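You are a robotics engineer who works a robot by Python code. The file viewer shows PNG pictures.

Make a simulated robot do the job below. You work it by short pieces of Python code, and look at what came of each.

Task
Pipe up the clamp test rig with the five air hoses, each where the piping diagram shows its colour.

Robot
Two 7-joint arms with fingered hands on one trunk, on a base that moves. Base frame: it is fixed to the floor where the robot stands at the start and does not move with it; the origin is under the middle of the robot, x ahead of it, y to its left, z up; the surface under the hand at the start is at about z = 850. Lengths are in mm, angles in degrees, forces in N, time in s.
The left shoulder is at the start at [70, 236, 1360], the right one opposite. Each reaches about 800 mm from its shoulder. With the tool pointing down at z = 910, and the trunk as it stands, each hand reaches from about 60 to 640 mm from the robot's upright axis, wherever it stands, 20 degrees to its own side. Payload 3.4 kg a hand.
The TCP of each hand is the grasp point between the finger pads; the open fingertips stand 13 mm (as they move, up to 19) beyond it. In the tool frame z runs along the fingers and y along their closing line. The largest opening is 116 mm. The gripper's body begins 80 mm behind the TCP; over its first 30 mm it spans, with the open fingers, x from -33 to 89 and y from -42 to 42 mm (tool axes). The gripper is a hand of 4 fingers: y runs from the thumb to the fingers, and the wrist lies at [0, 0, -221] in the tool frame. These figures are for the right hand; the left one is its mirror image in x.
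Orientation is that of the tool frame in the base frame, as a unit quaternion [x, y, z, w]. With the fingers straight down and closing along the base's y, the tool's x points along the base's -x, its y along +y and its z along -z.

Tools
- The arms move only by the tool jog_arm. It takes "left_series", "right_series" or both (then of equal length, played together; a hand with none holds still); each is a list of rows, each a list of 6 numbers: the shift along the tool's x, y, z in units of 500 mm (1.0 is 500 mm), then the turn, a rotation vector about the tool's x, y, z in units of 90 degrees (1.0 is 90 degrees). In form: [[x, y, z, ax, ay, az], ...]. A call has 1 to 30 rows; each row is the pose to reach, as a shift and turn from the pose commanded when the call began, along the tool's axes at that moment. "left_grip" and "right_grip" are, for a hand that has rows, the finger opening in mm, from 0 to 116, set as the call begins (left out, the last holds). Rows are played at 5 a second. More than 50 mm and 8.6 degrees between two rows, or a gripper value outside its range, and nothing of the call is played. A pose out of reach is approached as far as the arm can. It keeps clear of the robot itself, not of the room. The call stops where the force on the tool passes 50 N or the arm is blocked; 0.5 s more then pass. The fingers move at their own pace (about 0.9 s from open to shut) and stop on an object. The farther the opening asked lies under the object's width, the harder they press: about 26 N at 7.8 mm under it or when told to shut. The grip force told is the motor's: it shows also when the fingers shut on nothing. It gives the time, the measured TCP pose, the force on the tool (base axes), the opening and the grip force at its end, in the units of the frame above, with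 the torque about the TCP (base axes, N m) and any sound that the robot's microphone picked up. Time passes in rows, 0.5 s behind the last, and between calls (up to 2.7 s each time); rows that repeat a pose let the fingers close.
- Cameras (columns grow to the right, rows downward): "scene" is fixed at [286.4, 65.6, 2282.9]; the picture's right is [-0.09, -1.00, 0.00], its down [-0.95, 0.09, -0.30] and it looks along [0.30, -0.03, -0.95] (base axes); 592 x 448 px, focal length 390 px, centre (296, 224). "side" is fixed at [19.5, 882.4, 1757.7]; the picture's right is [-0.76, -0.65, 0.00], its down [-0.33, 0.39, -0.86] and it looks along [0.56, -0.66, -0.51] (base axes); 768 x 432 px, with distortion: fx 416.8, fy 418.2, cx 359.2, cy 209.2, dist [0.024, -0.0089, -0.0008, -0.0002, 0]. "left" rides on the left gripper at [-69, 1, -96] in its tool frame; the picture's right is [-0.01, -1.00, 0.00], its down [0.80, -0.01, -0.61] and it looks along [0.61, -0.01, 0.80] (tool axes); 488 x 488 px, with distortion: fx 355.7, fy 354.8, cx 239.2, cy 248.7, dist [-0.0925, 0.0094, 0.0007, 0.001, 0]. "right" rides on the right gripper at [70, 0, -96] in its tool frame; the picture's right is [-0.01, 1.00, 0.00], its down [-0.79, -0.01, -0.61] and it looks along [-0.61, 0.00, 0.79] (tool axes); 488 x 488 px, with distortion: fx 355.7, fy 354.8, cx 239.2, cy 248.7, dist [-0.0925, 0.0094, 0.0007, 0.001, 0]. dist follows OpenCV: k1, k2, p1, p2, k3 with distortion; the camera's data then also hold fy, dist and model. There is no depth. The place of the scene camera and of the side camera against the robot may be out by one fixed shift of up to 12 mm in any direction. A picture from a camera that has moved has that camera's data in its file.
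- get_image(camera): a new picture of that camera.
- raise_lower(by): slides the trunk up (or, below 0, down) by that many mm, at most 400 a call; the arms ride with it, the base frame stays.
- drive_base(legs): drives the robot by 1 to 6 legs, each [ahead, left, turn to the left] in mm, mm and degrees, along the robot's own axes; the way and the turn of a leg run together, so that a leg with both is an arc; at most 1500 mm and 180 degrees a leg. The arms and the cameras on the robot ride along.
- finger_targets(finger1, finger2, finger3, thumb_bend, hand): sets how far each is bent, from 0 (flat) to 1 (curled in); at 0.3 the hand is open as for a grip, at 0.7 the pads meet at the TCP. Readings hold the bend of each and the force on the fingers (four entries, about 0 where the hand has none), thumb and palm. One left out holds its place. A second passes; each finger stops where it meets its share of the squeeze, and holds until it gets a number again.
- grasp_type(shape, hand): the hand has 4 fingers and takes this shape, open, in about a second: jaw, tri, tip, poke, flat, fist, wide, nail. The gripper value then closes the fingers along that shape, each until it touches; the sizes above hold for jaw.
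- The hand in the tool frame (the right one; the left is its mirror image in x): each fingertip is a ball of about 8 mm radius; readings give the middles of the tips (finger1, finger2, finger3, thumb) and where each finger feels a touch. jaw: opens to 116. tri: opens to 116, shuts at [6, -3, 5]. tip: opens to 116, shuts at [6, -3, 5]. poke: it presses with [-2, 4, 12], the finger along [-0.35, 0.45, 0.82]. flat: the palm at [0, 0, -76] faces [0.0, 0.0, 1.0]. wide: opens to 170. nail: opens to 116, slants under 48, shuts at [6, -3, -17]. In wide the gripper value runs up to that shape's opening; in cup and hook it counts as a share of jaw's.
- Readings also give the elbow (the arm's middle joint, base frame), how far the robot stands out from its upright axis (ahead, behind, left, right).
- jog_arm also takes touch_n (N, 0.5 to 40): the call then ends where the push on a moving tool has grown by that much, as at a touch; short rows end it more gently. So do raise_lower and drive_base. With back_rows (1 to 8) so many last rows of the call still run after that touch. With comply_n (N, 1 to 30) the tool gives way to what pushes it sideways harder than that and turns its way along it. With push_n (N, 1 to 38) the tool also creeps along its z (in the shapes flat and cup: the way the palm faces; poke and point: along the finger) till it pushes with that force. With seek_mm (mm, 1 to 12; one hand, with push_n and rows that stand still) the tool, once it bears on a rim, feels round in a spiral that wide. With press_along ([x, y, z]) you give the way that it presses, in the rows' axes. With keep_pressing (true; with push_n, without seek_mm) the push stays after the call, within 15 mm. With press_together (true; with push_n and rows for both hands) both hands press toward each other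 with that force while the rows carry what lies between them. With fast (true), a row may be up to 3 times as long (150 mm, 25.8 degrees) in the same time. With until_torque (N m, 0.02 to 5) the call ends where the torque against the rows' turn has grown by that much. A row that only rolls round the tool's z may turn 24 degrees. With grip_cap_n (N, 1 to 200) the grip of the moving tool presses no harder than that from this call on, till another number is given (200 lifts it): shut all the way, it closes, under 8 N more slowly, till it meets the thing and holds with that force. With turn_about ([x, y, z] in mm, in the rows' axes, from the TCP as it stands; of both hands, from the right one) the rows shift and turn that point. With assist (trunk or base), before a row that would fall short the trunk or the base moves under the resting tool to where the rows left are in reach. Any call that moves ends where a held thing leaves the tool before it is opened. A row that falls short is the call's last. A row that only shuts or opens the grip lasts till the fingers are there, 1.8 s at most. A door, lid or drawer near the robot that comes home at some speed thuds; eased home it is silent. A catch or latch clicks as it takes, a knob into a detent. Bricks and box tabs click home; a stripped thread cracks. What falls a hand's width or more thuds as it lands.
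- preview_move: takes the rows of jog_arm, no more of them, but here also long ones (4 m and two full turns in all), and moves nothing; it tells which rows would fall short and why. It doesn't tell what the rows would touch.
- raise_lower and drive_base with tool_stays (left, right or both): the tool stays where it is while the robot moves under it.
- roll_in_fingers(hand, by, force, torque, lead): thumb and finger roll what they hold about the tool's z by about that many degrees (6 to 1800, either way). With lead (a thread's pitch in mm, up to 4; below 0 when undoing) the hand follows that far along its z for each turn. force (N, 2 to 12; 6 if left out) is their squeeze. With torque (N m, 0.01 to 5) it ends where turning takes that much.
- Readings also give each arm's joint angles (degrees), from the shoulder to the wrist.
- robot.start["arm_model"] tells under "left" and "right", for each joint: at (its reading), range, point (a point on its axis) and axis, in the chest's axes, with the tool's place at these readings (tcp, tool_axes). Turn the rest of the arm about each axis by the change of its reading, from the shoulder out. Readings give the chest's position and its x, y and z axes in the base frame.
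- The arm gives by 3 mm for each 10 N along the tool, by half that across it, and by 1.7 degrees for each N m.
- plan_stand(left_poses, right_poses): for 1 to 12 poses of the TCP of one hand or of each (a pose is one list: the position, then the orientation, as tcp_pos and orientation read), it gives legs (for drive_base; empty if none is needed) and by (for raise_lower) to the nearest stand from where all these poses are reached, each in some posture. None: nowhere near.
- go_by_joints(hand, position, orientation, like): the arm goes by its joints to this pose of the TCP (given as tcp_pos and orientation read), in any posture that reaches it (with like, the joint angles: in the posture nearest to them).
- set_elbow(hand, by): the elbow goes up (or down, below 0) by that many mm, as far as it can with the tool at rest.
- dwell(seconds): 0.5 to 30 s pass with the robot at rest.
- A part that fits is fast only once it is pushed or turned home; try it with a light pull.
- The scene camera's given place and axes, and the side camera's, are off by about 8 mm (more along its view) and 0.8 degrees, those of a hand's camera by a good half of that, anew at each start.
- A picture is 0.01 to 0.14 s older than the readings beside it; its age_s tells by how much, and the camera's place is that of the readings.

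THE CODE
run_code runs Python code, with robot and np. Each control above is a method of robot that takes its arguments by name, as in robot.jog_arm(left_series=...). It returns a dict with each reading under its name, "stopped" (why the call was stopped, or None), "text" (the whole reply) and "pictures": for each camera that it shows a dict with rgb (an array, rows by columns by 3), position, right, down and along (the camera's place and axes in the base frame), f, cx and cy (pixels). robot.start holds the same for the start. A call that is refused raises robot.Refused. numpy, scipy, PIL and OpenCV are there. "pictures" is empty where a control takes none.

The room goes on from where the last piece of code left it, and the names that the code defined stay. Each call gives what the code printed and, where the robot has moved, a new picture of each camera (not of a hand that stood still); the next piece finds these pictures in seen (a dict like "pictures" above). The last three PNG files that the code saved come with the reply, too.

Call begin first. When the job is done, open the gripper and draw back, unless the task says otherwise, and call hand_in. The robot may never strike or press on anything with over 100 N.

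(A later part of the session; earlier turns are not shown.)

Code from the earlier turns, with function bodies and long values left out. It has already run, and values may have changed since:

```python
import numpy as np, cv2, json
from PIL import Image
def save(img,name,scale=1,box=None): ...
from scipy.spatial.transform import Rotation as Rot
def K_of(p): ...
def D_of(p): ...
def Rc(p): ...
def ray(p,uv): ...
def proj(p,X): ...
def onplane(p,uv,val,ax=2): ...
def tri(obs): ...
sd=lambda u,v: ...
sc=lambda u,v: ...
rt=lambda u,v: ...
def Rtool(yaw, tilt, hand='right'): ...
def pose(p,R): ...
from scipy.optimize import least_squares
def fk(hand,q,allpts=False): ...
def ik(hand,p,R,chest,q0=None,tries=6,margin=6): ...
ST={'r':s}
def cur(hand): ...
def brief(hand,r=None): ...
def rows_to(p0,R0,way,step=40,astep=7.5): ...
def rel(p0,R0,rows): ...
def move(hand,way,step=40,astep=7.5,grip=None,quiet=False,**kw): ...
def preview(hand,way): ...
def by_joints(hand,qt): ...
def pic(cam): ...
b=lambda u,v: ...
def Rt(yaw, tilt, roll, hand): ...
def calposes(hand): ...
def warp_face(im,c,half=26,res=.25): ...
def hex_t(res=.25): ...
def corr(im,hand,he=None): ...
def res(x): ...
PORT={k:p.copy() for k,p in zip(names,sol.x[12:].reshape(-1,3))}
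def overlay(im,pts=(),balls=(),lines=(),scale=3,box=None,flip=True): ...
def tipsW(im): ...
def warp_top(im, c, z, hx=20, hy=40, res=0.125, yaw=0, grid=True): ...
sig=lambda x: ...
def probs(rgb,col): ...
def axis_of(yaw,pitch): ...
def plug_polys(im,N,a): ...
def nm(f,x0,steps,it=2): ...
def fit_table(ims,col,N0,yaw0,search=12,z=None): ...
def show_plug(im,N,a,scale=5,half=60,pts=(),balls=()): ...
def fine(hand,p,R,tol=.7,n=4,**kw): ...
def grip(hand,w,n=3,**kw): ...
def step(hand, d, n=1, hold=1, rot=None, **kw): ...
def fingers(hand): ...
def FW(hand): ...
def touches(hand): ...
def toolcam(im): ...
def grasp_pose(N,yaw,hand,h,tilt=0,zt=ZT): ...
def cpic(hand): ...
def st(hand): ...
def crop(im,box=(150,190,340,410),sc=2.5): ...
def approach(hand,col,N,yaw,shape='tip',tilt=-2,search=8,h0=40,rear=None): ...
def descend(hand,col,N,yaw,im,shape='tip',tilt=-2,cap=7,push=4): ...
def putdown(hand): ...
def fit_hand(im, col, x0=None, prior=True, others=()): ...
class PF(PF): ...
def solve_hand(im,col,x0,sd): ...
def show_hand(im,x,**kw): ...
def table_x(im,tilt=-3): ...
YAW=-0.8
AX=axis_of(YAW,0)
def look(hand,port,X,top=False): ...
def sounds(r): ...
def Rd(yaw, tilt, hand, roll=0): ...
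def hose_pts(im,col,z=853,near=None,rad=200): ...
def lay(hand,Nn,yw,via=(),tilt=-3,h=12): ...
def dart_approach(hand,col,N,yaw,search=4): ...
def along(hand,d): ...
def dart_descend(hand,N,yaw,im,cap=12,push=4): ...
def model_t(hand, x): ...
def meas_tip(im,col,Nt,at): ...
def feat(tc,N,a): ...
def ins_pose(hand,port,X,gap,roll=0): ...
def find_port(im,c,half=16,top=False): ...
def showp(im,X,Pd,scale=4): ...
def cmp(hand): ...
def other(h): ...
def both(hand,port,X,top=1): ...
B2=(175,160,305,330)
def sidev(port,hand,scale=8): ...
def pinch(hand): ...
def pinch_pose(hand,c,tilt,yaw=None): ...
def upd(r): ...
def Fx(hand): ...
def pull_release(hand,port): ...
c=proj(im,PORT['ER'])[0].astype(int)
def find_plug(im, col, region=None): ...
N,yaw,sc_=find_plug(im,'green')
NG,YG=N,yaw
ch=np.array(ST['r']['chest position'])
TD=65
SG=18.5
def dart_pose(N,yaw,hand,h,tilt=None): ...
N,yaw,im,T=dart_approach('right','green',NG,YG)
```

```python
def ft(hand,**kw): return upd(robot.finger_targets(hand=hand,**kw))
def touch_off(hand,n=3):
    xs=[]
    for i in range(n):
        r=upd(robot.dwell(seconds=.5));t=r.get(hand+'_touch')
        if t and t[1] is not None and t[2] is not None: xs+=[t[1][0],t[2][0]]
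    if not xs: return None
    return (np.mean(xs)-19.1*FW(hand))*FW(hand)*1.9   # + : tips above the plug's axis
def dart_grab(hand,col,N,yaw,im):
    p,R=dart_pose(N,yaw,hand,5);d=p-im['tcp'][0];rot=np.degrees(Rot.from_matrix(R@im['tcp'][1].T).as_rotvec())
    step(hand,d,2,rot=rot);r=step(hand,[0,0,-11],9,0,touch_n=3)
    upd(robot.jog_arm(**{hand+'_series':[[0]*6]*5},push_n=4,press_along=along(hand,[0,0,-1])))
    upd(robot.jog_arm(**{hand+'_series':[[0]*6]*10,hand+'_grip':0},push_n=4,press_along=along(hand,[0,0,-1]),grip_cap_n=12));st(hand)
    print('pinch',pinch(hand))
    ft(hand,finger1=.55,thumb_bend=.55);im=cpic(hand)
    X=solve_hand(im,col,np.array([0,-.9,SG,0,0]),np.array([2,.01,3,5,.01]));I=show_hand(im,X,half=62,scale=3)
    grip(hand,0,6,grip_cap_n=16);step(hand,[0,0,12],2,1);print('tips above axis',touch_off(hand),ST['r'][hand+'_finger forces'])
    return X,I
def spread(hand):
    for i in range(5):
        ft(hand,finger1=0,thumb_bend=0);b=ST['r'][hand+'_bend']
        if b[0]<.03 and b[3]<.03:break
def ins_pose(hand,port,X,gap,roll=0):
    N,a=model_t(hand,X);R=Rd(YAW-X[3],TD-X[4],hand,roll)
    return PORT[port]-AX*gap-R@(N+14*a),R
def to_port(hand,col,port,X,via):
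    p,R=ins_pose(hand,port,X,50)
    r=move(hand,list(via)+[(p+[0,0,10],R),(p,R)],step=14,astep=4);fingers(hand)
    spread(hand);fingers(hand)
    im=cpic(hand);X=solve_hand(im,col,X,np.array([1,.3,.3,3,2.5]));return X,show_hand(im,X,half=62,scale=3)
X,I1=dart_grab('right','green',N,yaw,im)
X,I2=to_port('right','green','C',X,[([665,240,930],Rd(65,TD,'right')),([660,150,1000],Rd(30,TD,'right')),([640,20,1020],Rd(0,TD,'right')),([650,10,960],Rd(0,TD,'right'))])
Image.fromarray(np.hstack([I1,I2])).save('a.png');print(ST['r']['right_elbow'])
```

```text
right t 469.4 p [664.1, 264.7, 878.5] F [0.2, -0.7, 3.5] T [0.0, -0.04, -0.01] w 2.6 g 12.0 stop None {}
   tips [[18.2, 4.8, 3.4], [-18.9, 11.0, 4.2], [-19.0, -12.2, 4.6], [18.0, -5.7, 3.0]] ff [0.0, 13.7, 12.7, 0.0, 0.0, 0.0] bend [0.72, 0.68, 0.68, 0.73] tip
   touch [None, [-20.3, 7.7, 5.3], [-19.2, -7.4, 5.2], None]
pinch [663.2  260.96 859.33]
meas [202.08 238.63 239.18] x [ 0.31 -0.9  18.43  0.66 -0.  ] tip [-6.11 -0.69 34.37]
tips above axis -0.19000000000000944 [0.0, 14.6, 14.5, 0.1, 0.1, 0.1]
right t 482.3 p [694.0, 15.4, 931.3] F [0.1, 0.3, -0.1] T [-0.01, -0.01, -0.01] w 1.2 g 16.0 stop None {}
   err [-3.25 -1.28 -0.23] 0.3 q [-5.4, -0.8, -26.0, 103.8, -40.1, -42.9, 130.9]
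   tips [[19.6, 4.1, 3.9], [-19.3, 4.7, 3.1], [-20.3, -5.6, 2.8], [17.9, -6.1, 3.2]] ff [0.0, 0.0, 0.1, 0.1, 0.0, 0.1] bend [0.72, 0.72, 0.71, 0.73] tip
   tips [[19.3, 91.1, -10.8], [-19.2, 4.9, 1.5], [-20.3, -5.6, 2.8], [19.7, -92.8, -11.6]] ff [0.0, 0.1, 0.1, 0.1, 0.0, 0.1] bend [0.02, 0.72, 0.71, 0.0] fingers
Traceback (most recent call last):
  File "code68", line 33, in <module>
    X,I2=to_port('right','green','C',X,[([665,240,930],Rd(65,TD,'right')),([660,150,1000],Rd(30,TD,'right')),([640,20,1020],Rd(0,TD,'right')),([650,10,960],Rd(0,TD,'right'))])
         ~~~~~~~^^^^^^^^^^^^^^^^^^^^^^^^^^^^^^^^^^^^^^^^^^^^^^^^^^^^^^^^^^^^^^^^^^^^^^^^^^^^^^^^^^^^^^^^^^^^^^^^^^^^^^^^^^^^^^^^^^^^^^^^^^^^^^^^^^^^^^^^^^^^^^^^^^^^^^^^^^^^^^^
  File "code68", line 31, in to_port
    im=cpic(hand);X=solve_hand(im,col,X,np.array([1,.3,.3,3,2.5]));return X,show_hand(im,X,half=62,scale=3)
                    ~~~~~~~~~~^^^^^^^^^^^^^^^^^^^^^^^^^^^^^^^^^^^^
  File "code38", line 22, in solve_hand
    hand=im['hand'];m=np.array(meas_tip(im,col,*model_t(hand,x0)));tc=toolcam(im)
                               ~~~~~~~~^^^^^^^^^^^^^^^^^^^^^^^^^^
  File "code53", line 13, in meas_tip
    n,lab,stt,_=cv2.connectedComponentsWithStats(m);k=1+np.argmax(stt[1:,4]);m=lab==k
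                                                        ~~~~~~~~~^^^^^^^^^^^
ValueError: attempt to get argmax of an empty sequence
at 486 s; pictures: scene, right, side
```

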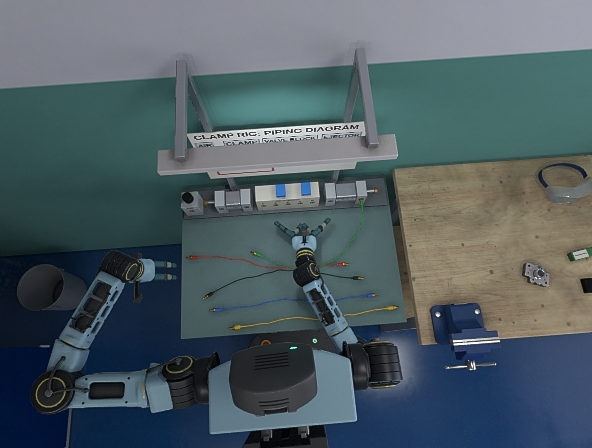

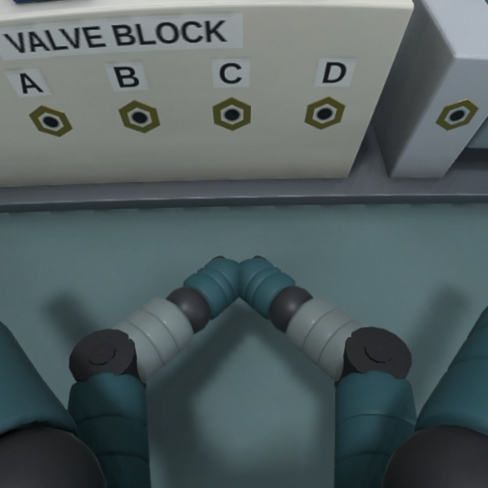

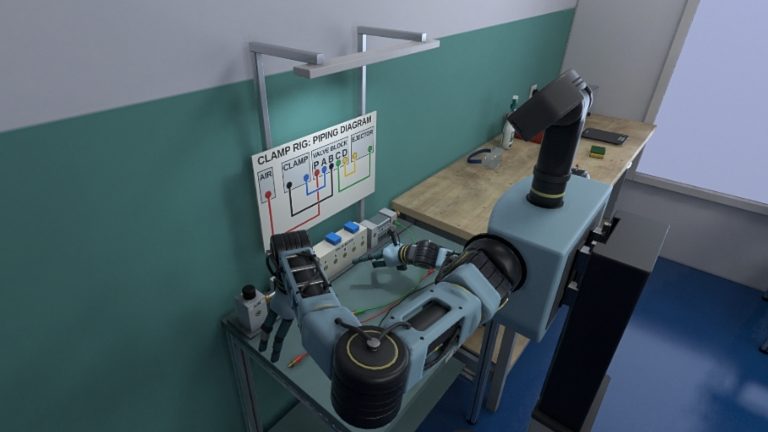

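```python
print(onplane(seen['scene'],(253,253),857),onplane(seen['scene'],(262,257),857))
move('right',[([660,60,970],Rd(10,TD,'right')),([620,150,950],Rd(45,TD,'right'))],grip=25,step=30,astep=6)
grip('right',25,5)
im=cpic('right');N,yaw,sc_=find_plug(im,'green');print(N,yaw,sc_)
Image.fromarray(show_plug(im,N,axis_of(yaw,0),half=80,scale=3)).save('a.png')
```

```text
[630.68 196.09 857.  ] [612.42 163.53 857.  ]
right t 488.7 p [619.4, 148.8, 949.4] F [-0.4, -0.6, -0.6] T [-0.01, 0.0, 0.03] w 25.0 g 0.0 stop None {}
   err [-0.6 -1.2 -0.6] 0.2 q [9.6, 25.5, -48.0, 111.1, 12.7, -33.1, 102.8]
[539.92  75.15 857.  ] -130.334504232905 38.920280461611796
at 490 s; pictures: scene, right, side, a.png
```

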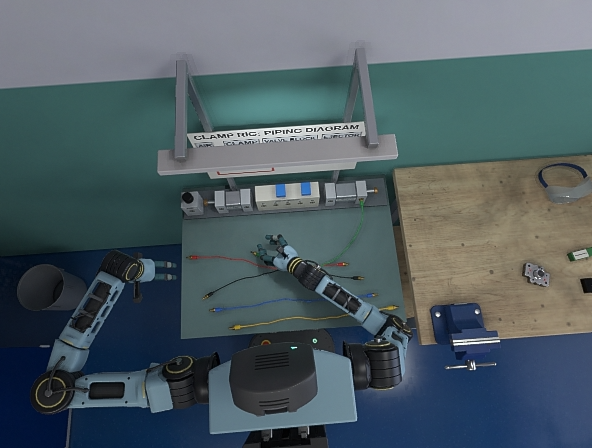

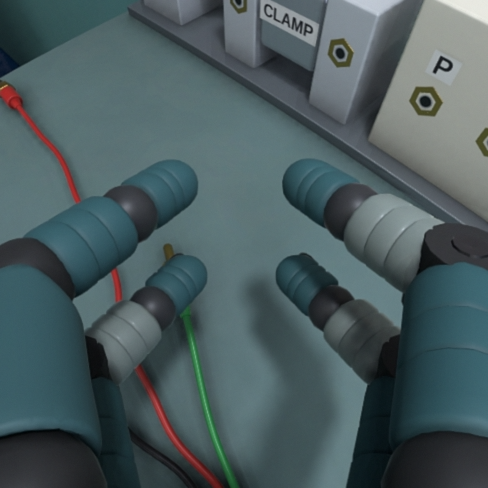

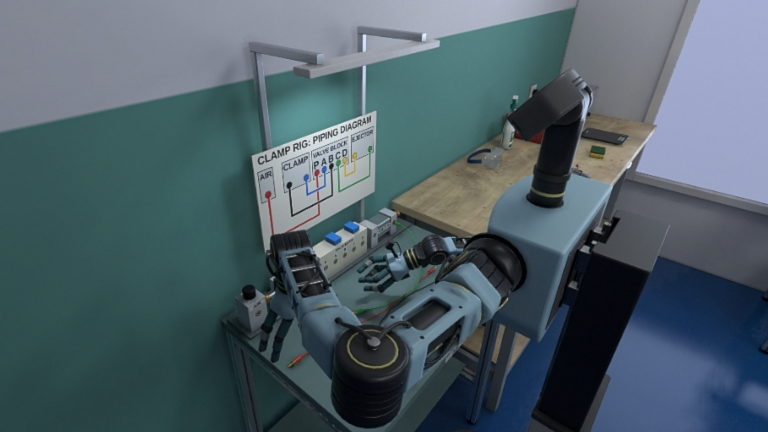

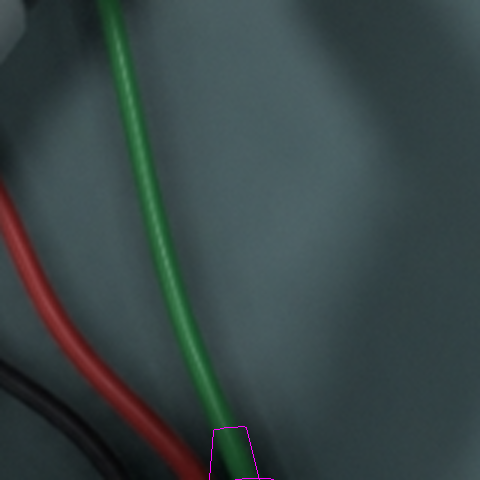

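```python
a_=onplane(im,(186,312),855);b_=onplane(im,(167,245),857);yw=np.degrees(np.arctan2(*(b_-a_)[1::-1]));N0=b_-axis_of(yw,0)*14;print(N0,yw)
SG=16.5
N,yaw,im,T=dart_approach('right','green',N0,yw,8)
Image.fromarray(T[1]).save('b.png')
```

```text
[614.06 201.9  857.  ] 63.380607528394236
fit [613.87 202.66 857.  ] 62.6 439 elbow [361.8, -245.6, 1074.7] [32.6, 30.6, -71.3, 97.3, 45.0, -16.9, 85.3]
fit [614.39 201.63 857.  ] 62.5 436 elbow [357.8, -232.9, 1066.7] [31.6, 28.6, -73.0, 92.3, 45.4, -13.2, 83.4]
at 492 s; pictures: scene, right, side, b.png
```

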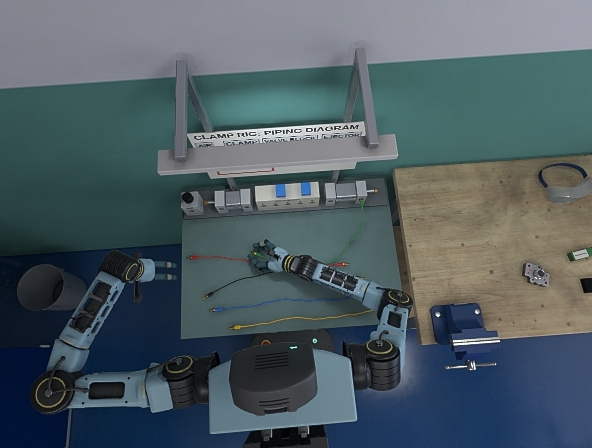

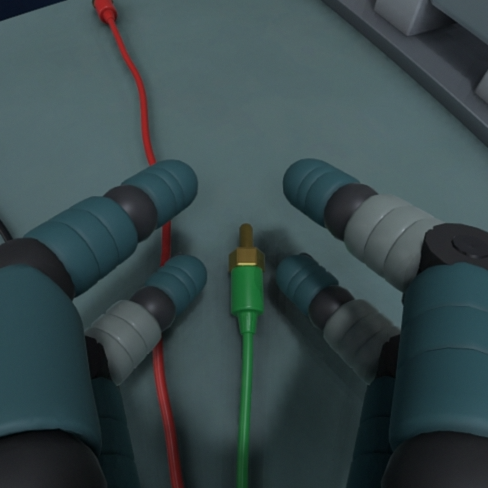

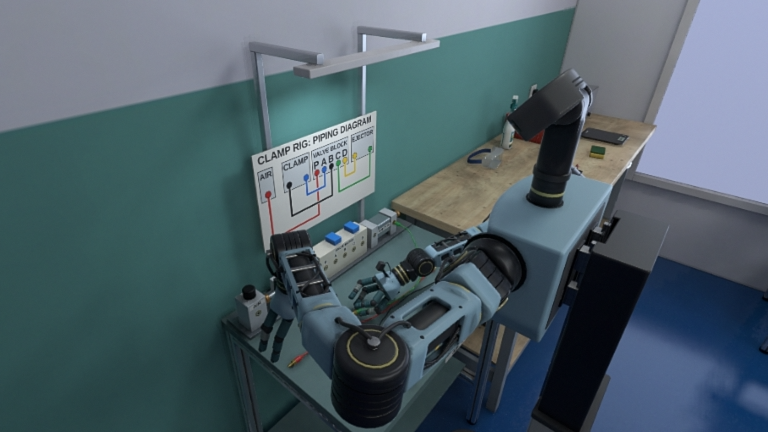

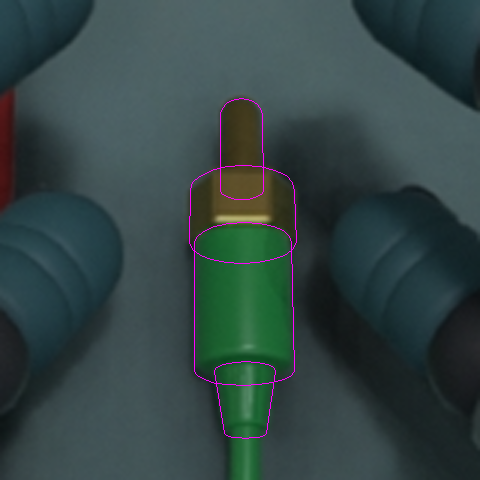

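```python
def dart_grab(hand,col,N,yaw,im):
    p,R=dart_pose(N,yaw,hand,5);d=p-im['tcp'][0];rot=np.degrees(Rot.from_matrix(R@im['tcp'][1].T).as_rotvec())
    step(hand,d,2,rot=rot);r=step(hand,[0,0,-11],9,0,touch_n=3)
    upd(robot.jog_arm(**{hand+'_series':[[0]*6]*5},push_n=4,press_along=along(hand,[0,0,-1])))
    upd(robot.jog_arm(**{hand+'_series':[[0]*6]*10,hand+'_grip':0},push_n=4,press_along=along(hand,[0,0,-1]),grip_cap_n=12))
    print('pinch',pinch(hand),ST['r'][hand+'_finger forces'])
    ft(hand,finger1=.55,thumb_bend=.55);im=cpic(hand)
    X=solve_hand(im,col,np.array([0,-.9,SG,0,0]),np.array([2,.01,3,5,.01]));I=crop(im,B3,2)
    step(hand,[0,0,12],2,1);print('tips above axis',touch_off(hand),ST['r'][hand+'_finger forces'])
    return X,I
B3=(185,185,295,400)
def held(hand): f=ST['r'][hand+'_finger forces'];return f[1]>2 and f[2]>2
def carry(hand,pts,T,stepmm=10):
    for x,y,yw,h in pts:
        r=move(hand,[dart_pose(np.array([x,y,857.]),yw,hand,h)],step=stepmm,astep=3,quiet=True)
        T.append(crop(cpic(hand),B3,2));print((x,y,yw,h),ST['r'][hand+'_finger forces'],r.get(hand+'_touch'),r['stopped'],r.get('heard'))
        if not held(hand) or r['stopped']: return False
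    return True
X,I1=dart_grab('right','green',N,yaw,im);T=[I1]
ok=carry('right',[(645,195,45,25),(680,165,25,25),(700,120,10,25),(700,70,0,25),(700,16,0,25)],T)
Image.fromarray(np.hstack(T)).save('a.png')
```

```text
pinch [608.21 187.16 857.64] [0.1, 11.6, 13.0, 0.1, 0.0, 0.1]
meas [203.58 239.04 239.32] x [ 0.41 -0.9  17.69  0.15  0.  ] tip [-6.42 -0.49 33.7 ]
tips above axis 0.44333333333332836 [0.1, 4.8, 4.7, 0.0, 0.0, 0.0]
(645, 195, 45, 25) [0.0, 4.4, 4.4, 0.0, 0.0, 0.0] [None, [-19.4, 5.9, 4.5], [-20.2, -7.5, 4.4], None] None None
(680, 165, 25, 25) [0.0, 4.3, 4.1, 0.0, 0.0, 0.1] [None, [-19.1, 5.7, 5.7], [-19.9, -7.5, 4.9], None] None None
(700, 120, 10, 25) [0.0, 4.1, 4.1, 0.1, 0.0, 0.0] [None, [-19.3, 5.6, 4.5], [-20.9, -7.7, 4.5], None] None None
(700, 70, 0, 25) [0.1, 4.2, 4.2, 0.0, 0.0, 0.1] [None, [-18.3, 5.3, 5.3], [-19.5, -7.0, 5.3], None] None None
(700, 16, 0, 25) [0.0, 4.1, 4.0, 0.0, 0.0, 0.0] [None, [-19.1, 6.1, 5.0], [-19.8, -7.4, 4.7], None] None None
at 513 s; pictures: scene, right, side, a.png
```

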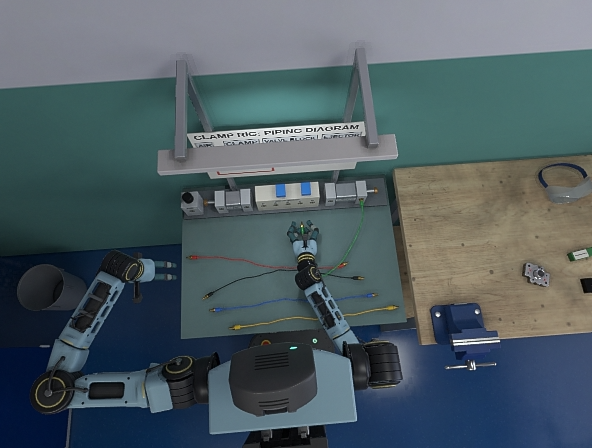

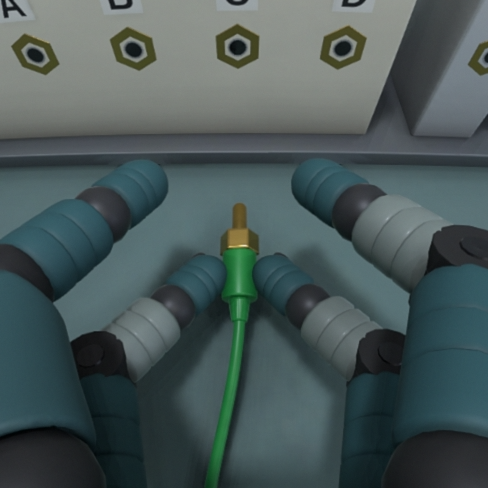

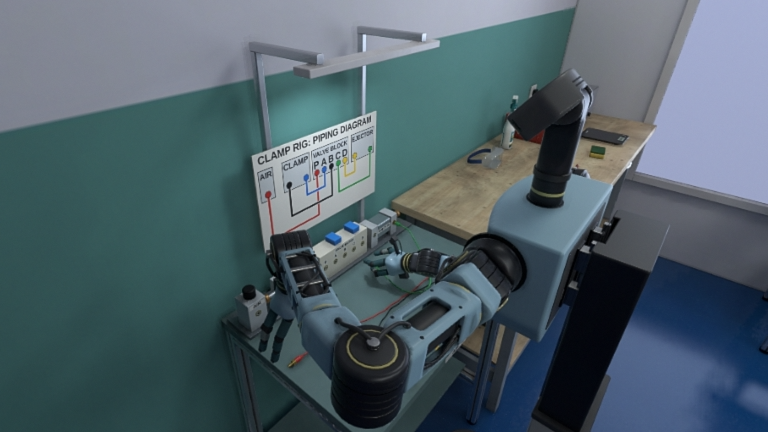

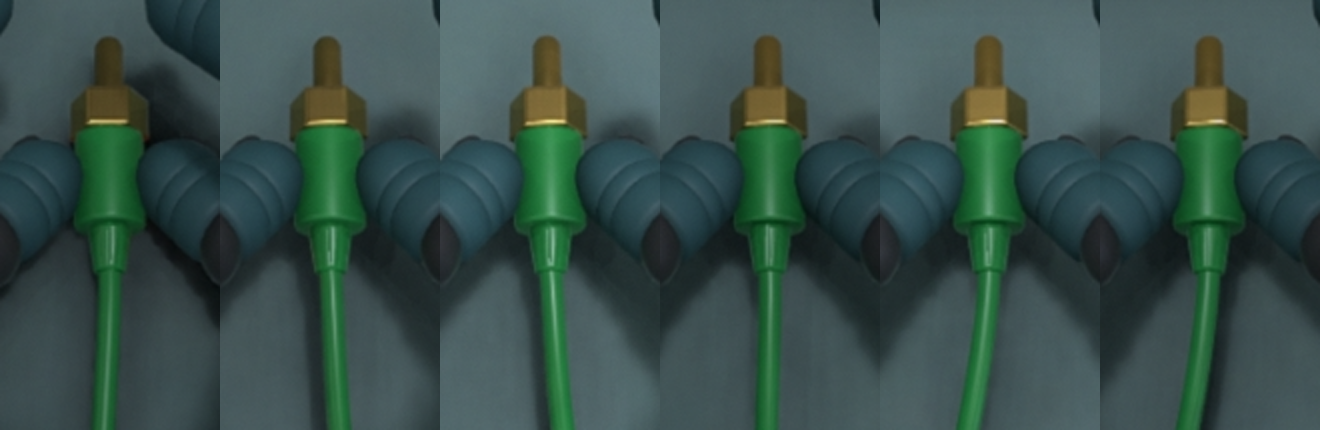

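```python
upd(robot.jog_arm(right_series=[[0]*6]*2,grip_cap_n=26));ft('right',finger2=.8,finger3=.8);print(ST['r']['right_finger forces'])
spread('right');print(ST['r']['right_finger forces'])
DZ={'right':1.9,'left':0.}
def lineup(hand,col,port,X):
    p,R=ins_pose(hand,port,X,45);move(hand,[(p,R)],step=8,astep=3,quiet=True)
    im=cpic(hand);X=solve_hand(im,col,X,np.array([1,.3,.3,3,2.5]))
    p,R=ins_pose(hand,port,X,13);move(hand,[(p,R)],step=8,quiet=True)
    im,Pd,gap,off=look(hand,port,X);T=[showp(im,X,Pd,3)]
    step(hand,off+[0,0,DZ[hand]]+AX*(gap-3),3,2)
    for i in range(3):
        im,Pd,gap,off=look(hand,port,X,top=1);e=off+[0,0,DZ[hand]]
        if abs(e[1])<.5 and abs(e[2])<.8:break
        if i<2:step(hand,e*[0,.8,.6],1,2)
    T.append(showp(im,X,Pd,3));print('pinch',pinch(hand),ST['r'][hand+'_finger forces'],ST['r'][hand+'_elbow'])
    return X,gap,e,T
X,gap,e,T=lineup('right','green','C',X)
Image.fromarray(np.hstack(T)).save('a.png')
```

```text
[0.1, 7.5, 7.5, 0.0, 0.1, 0.0]
[0.1, 7.5, 7.6, 0.0, 0.1, 0.0]
meas [202.58 239.93 239.77] x [ 0.45 -0.86 17.74 -0.66  1.2 ] tip [-5.77 -0.08 33.44]
look C score 0.87 port-map [ 0.    2.75 -2.75] gap 16.03 off [ 2.63 -2.22] yaw/pitch -0.6 -0.0
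look C score 0.93 port-map [ 0.    2.75 -0.5 ] gap 2.77 off [ 0.31 -0.33] yaw/pitch -0.6 0.1
look C score 0.91 port-map [ 0.    1.75 -1.25] gap 3.56 off [-0.85 -2.01] yaw/pitch -0.6 0.1
look C score 0.93 port-map [ 0.    3.   -0.75] gap 2.79 off [ 0.43 -1.03] yaw/pitch -0.6 0.0
pinch [742.46  17.9  913.22] [0.1, 7.4, 7.4, 0.1, 0.1, 0.1] [268.5, -110.7, 1011.6]
at 523 s; pictures: scene, right, side, a.png
```

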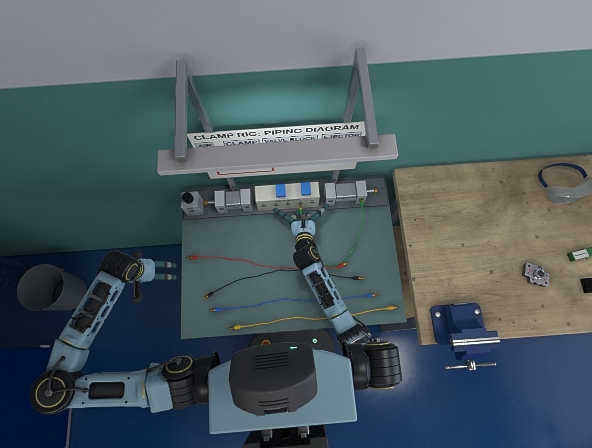

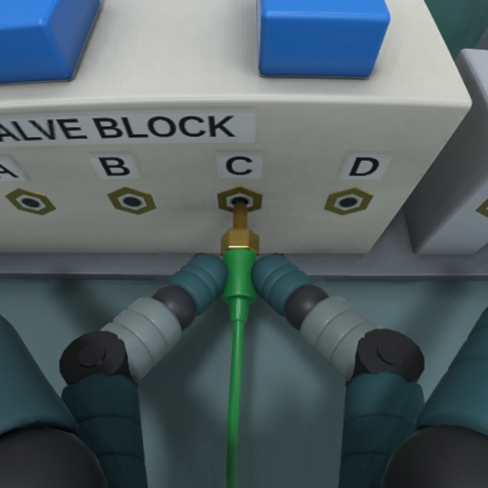

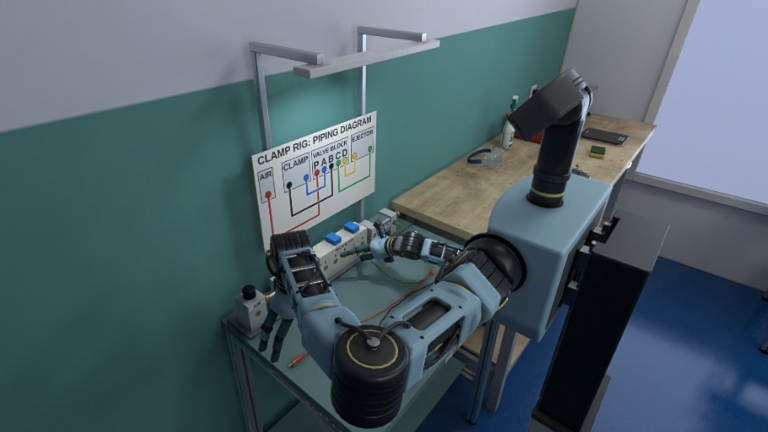

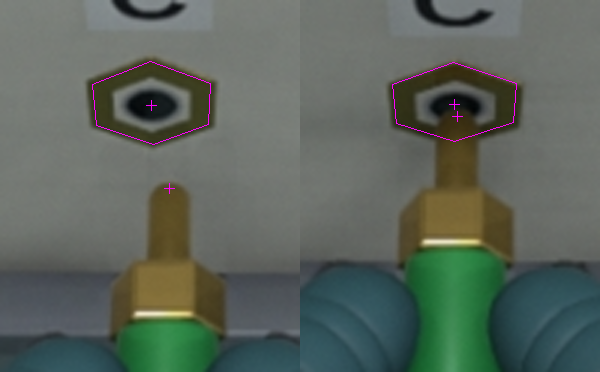

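```python
def pnp_port(im,port,extra):
    # shift of the map that fits the ports seen in this picture (gives depth from their spacing)
    obs=[(k,find_port(im,PORT[k],top=(k==port))) for k in [port]+extra];obs=[(k,f) for k,f in obs if f[1]>.8]
    r=least_squares(lambda d:np.r_[np.ravel([proj(im,PORT[k]+d[:3]+np.cross([0,0,np.radians(d[3])],PORT[k]-PORT[port]))[0]-f[0] for k,f in obs])/.3,d[:3]/4,d[3]/.3],np.zeros(4))
    return PORT[port]+r.x[:3],[k for k,_ in obs],r.x
im=cpic('right');Pp,ks,d=pnp_port(im,'C',['B','D','A']);p,R=im['tcp'];N_,a_=model_t('right',X);print(ks,d,'port - tip',Pp-(p+R@(N_+14*a_)))
step('right',[0,.4,.3],1,1)
r=step('right',AX*8,10,1,touch_n=3);brief('right')
im,Pd,gap,off=look('right','C',X,top=1)
Image.fromarray(showp(im,X,Pd)).save('a.png')
```

```text
['C', 'B', 'D', 'A'] [-0.64  2.71 -0.63 -0.02] port - tip [ 2.15  0.11 -0.9 ]
right t 526.2 p [754.0, 17.2, 932.2] F [-1.4, -0.1, 0.2] T [0.01, -0.02, -0.03] w 169.1 g 7.4 stop stopped in row 11 (right hand): the force on the tool changed by as much as was asked; the commanded pose now lies on the row's line, as far along as the tool got {}
look C score 0.93 port-map [ 0.    2.   -1.25] gap -3.54 off [-0.28 -0.96] yaw/pitch -0.6 -0.2
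at 526 s; pictures: scene, right, side, a.png
```

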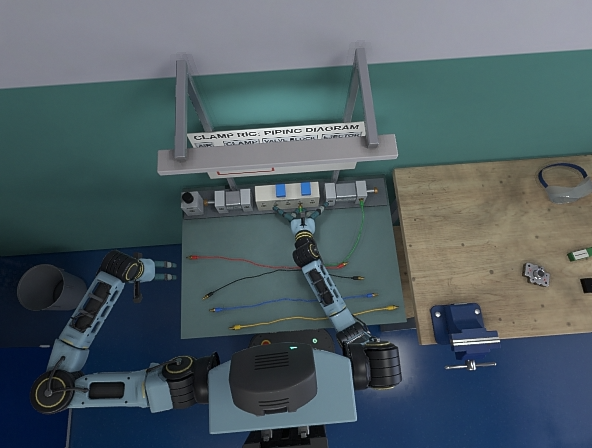

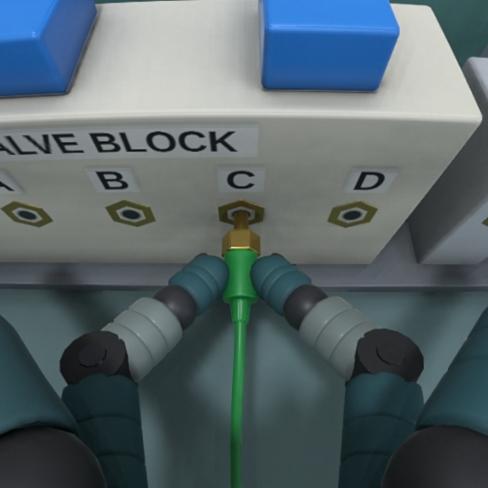

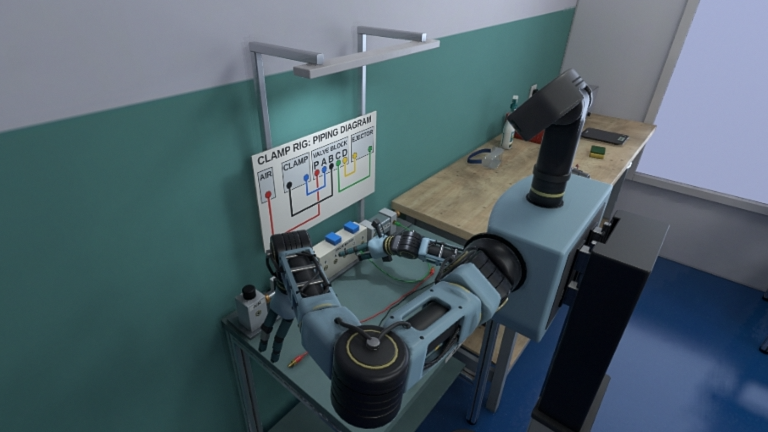

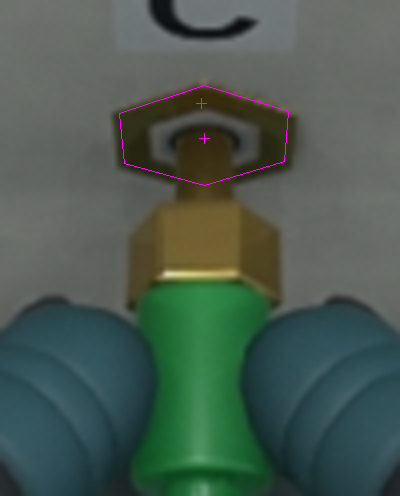

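```python
def half_in(hand):
    for i in range(5):
        r=step(hand,AX*2.5,4,1,touch_n=5);print('  half',cur(hand)[0],ST['r'][hand+'_wrist_force'],r['stopped'] is not None)
        if Fx(hand)<-5.6:break
def plug_u(im,col):
    # column of the sleeve's middle, against the middle between the finger tips
    b,c=probs(im['rgb'][245:300,205:280],col);m=c>.5
    if col=='yellow': m=b>.5
    w=m.sum(1);rows=np.where(w>=w.max()*.8)[0];u=np.mean([np.where(m[r_])[0].mean() for r_ in rows])+205
    u0=proj(toolcam(im),[19*FW(im['hand']),0,4.6])[0,0];return (u0-u)*.37
def regrip(hand,col,port,back=2.5,dz=-1.0,tilt=80):
    step(hand,AX*(Fx(hand)*.5),2,1)
    c0=pinch(hand);ft(hand,finger2=.625,finger3=.625)
    move(hand,[pinch_pose(hand,c0-AX*back+[0,0,dz],tilt)],astep=4,quiet=True)
    im=cpic(hand);dy=plug_u(im,col);print('dy',dy,'pinch',c0,pinch(hand))
    if abs(dy)>.7: step(hand,[0,np.clip(dy,-3,3),0],1,1);im=cpic(hand)
    T=[crop(im,B2,2.5)]
    grip(hand,22,8)
    for i in range(3):
        grip(hand,0,8,grip_cap_n=26);o=touch_off(hand);print('above axis',o,ST['r'][hand+'_wrist_force'],ST['r'][hand+'_finger forces'])
        if o is None or -1.6<o<.7 or i==2:break
        grip(hand,21,5);step(hand,[0,0,-(o+.4)],1,2)
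    T.append(crop(cpic(hand),B2,2.5));return T,o
half_in('right')
T,o=regrip('right','green','C')
Image.fromarray(np.hstack(T)).save('a.png')
```

```text
half [753.9  19.  931.5] [-3.6, 0.3, 0.0] False
  half [756.9  18.  934.9] [-2.3, 0.0, 0.6] False
  half [758.2  18.1 931.8] [-7.2, 0.6, 0.4] False
dy -0.2997069544029071 pinch [753.37  18.1  912.64] [751.44  18.77 913.29]
above axis -0.2216666666666743 [1.0, -0.1, -0.2] [0.1, 22.9, 23.1, 0.0, 0.0, 0.0]
at 541 s; pictures: scene, right, side, a.png
```

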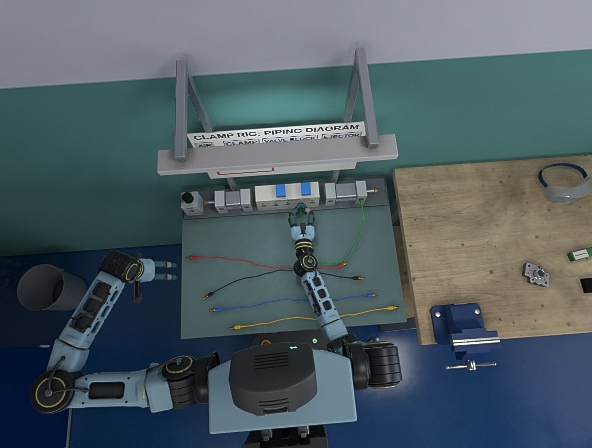

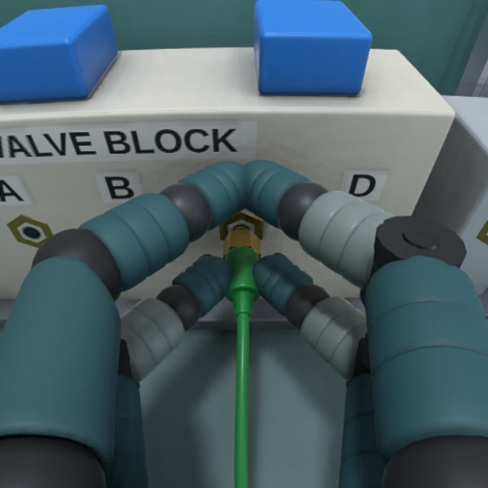

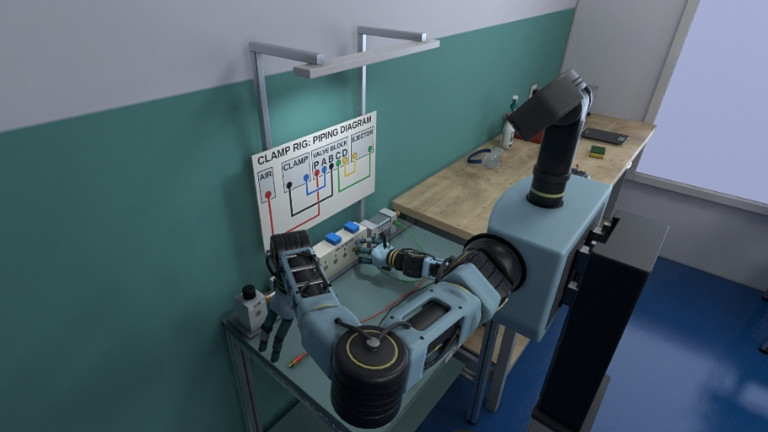

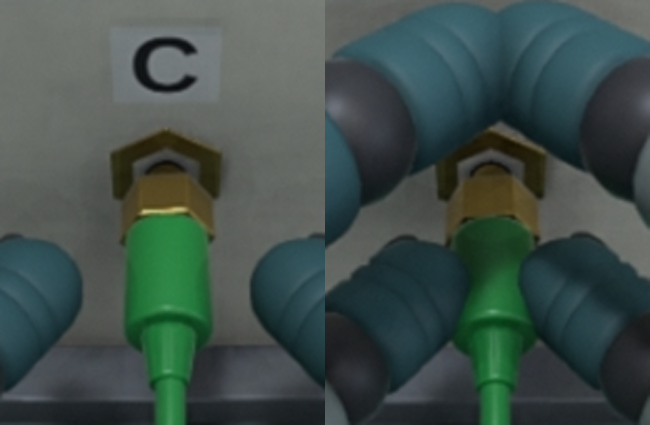

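```python
def push_home(hand):
    snap=False
    for i in range(12):
        r=step(hand,AX*2.8,3,1,touch_n=14);F=r[hand+'_wrist_force'];print('  push',r[hand+'_tcp_pos'],F,r[hand+'_finger forces'][:4],r.get('heard'),r['stopped'])
        if r.get('heard') and 'snap' in r['heard']: snap=True
        if snap and F[0]<-15: break
        if F[0]<-24 or abs(F[2])>5 or abs(F[1])>5 or not held(hand):break
    return snap
def pull_release(hand,port):
    step(hand,AX*(Fx(hand)*.56),4,2);x0=cur(hand)[0][0];f0=Fx(hand)
    for i in range(3):
        r=step(hand,AX*-2.5,2,2)
        if Fx(hand)>4.5:break
    print('  pull test',f0,'->',Fx(hand),'moved',round(cur(hand)[0][0]-x0,1),r.get('heard'))
    step(hand,AX*(Fx(hand)*.5),2,1)
    grip(hand,21,6)
    r=step(hand,AX*-16+[0,0,14],4,0);r=step(hand,AX*-14+[0,0,16],3,0);grip(hand,50,4);brief(hand)
    im=cpic(hand);c=proj(im,PORT[port])[0].astype(int)
    return overlay(im,scale=4,box=(c[0]-50,c[1]-26,c[0]+50,c[1]+60))
if push_home('right'):
    Image.fromarray(pull_release('right','C')).save('a.png')
```

```text
push [750.8, 17.7, 930.8] [-2.9, -0.6, 2.2] [0.0, 23.9, 24.0, 0.0] None None
  push [751.0, 18.9, 931.7] [-8.6, -0.2, 3.1] [0.1, 26.1, 25.8, 0.0] None None
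  push [751.9, 18.6, 932.5] [-12.5, 0.2, 1.9] [0.1, 26.8, 26.3, 0.1] None None
  push [752.9, 17.7, 933.0] [-14.7, 0.2, 2.5] [0.0, 28.1, 27.7, 0.1] None None
  push [757.1, 17.9, 932.9] [-12.9, 0.1, 4.1] [0.0, 28.4, 28.0, 0.0] snap None
  push [757.6, 17.9, 933.2] [-18.1, -0.5, 4.9] [0.0, 29.4, 28.9, 0.1] None None
  pull test -0.2 -> 5.1 moved -0.5 None
right t 555.8 p [726.7, 18.1, 963.3] F [-0.5, 0.4, -0.3] T [-0.03, 0.01, 0.0] w 49.5 g 0.1 stop None {}
at 556 s; pictures: scene, right, side, a.png
```

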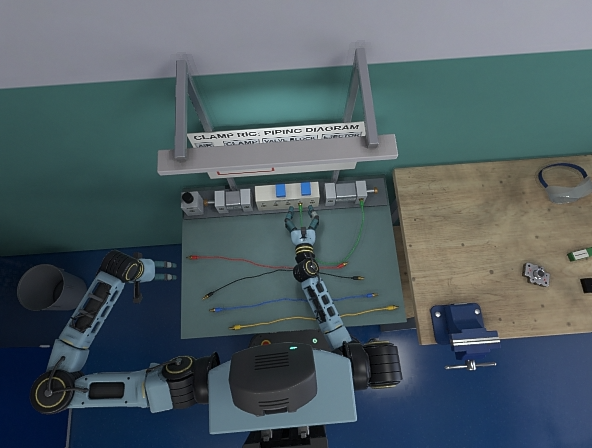

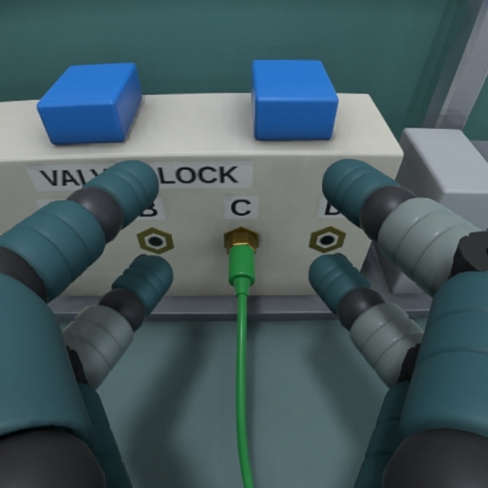

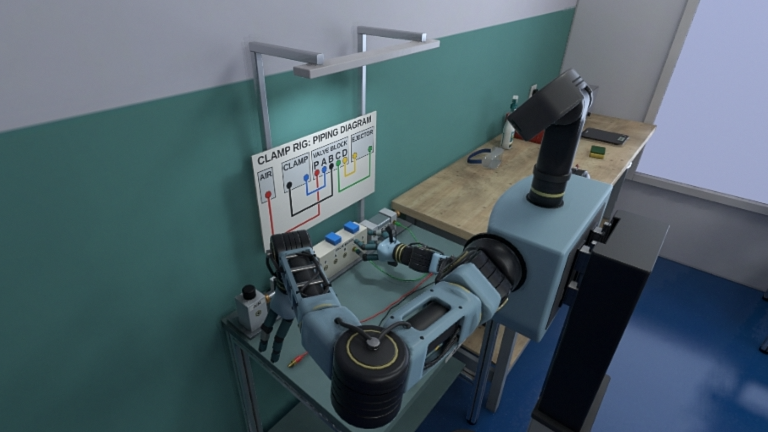

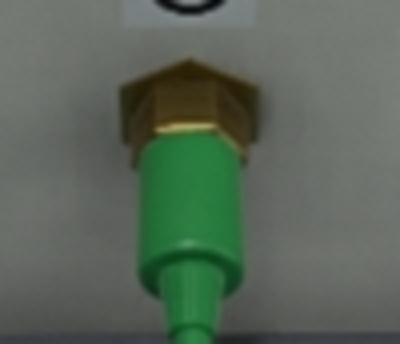

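```python
move('right',[([660,-40,1040],Rd(0,65,'right')),([560,-90,1040],Rd(0,50,'right'))],grip=116,step=30,astep=6);print(ST['r']['right_elbow'])
im=cpic('right')
move('right',[([600,-260,1080],Rd(0,50,'right'))],step=30,astep=6);print(ST['r']['right_elbow'])
save(im,'a.png',2);save(pic('scene'),'b.png',5,(175,185,410,340))
```

```text
right t 557.9 p [599.8, -70.8, 1037.6] F [0.4, -0.9, -0.3] T [-0.01, 0.01, 0.06] w 115.9 g 0.0 stop None {}
   err [39.8 19.2 -2.4] 5.7 q [-15.1, 14.6, -17.3, 143.9, -12.2, -73.1, 113.0]
[173.2, -187.8, 1012.5]
right t 558.5 p [602.0, -75.5, 1037.5] F [0.5, 0.1, -1.0] T [-0.02, -0.02, 0.04] w 115.9 g 0.0 stop None {}
   err [  2.  184.5 -42.5] 5.7 q [-15.1, 14.9, -16.3, 143.8, -11.1, -72.9, 112.7]
[175.1, -188.1, 1016.1]
at 558 s; pictures: scene, right, side, a.png, b.png
```

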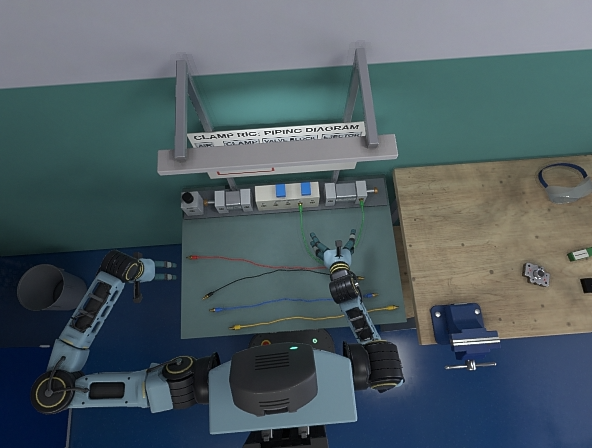

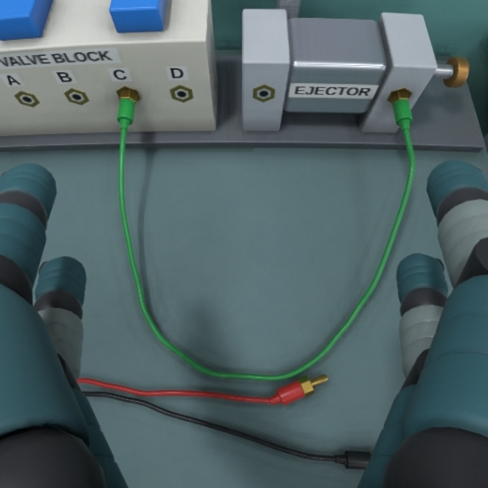

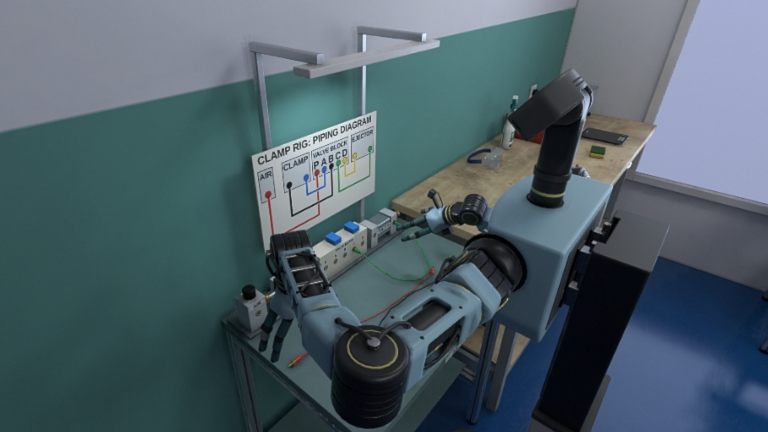

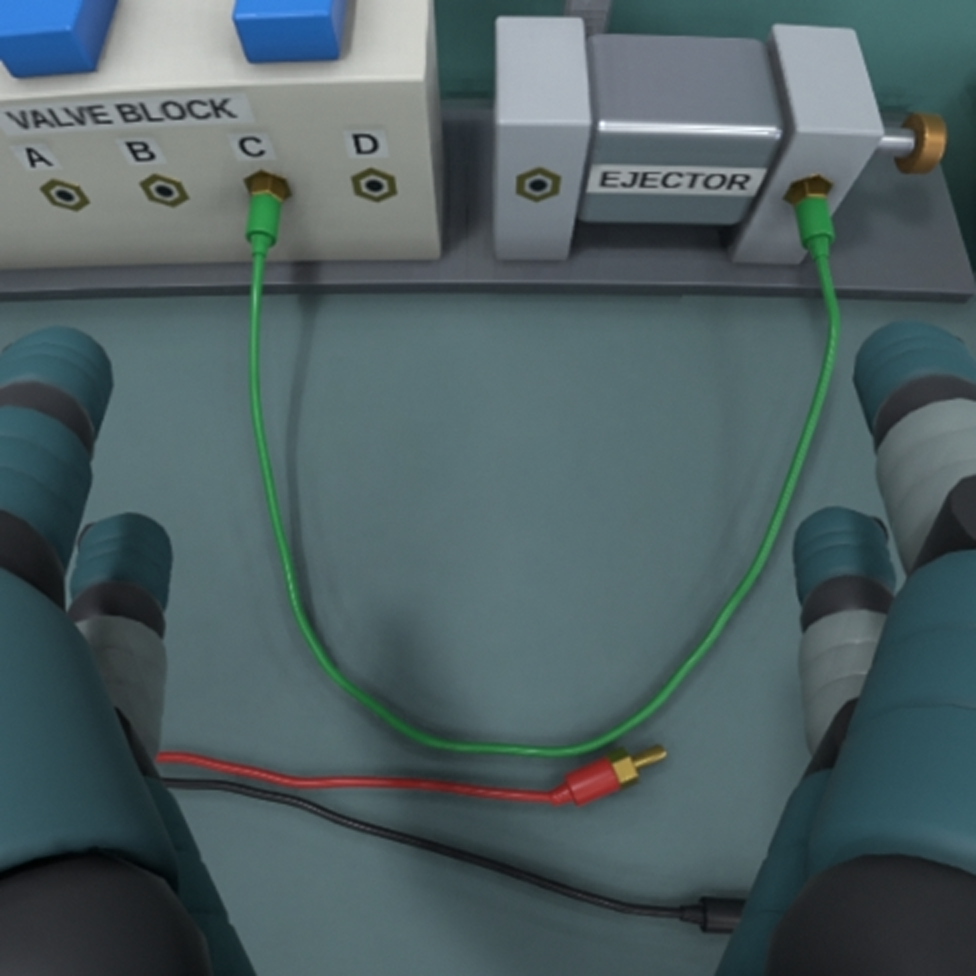

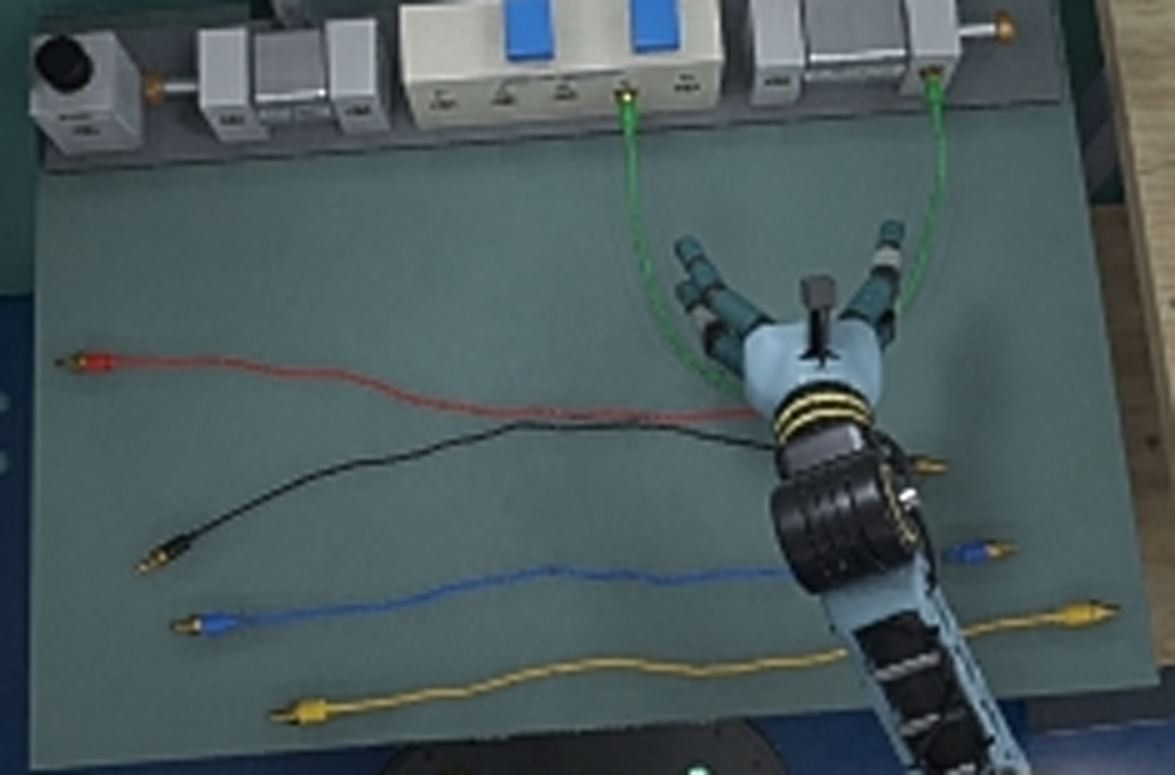

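```python
move('right',[([640,-120,1020],Rd(0,30,'right')),([610,-200,1020],Rd(0,5,'right'))]);
move('right',[([610,-200,1020],Rtool(-90,0)),([610,-200,1030],Rtool(0,5))]);print(ST['r']['right_elbow'])
move('left',[([600,400,980],Rtool(50,0,'left'))],grip=25)
grip('left',25,4)
SG=16.5
N,yaw,im,T=approach('left','red',np.array([622,432,857.]),85,search=12,tilt=-3)
Image.fromarray(np.hstack(T)).save('a.png')
```

```text
right t 560.6 p [609.1, -200.0, 1021.2] F [0.1, -0.3, -0.2] T [-0.02, -0.02, 0.02] w 115.9 g 0.2 stop None {}
   err [-0.9  0.   1.2] 0.2 q [26.6, 41.6, -14.0, 109.9, 49.6, -115.7, 115.7]
right t 566.1 p [611.0, -201.1, 1030.2] F [0.6, -1.6, 0.5] T [0.02, 0.01, -0.02] w 115.9 g 0.1 stop None {}
   err [ 1.  -1.1  0.2] 0.2 q [45.7, 62.6, -42.6, 109.9, 71.1, -97.9, -53.3]
[332.7, -361.0, 1196.9]
left t 568.1 p [599.4, 399.7, 981.7] F [-0.4, 0.2, -0.3] T [-0.02, 0.01, 0.02] w 23.2 g 0.1 stop None {}
   err [-0.6 -0.3  1.7] 0.4 q [38.5, 55.9, -40.8, 107.2, 65.4, -100.2, -2.8]
fit1 [621.31 441.26 857.  ] 85.9 385
fit2 [620.72 441.21 857.  ] 85.9 412
at 572 s; pictures: scene, right, left, side, a.png
```

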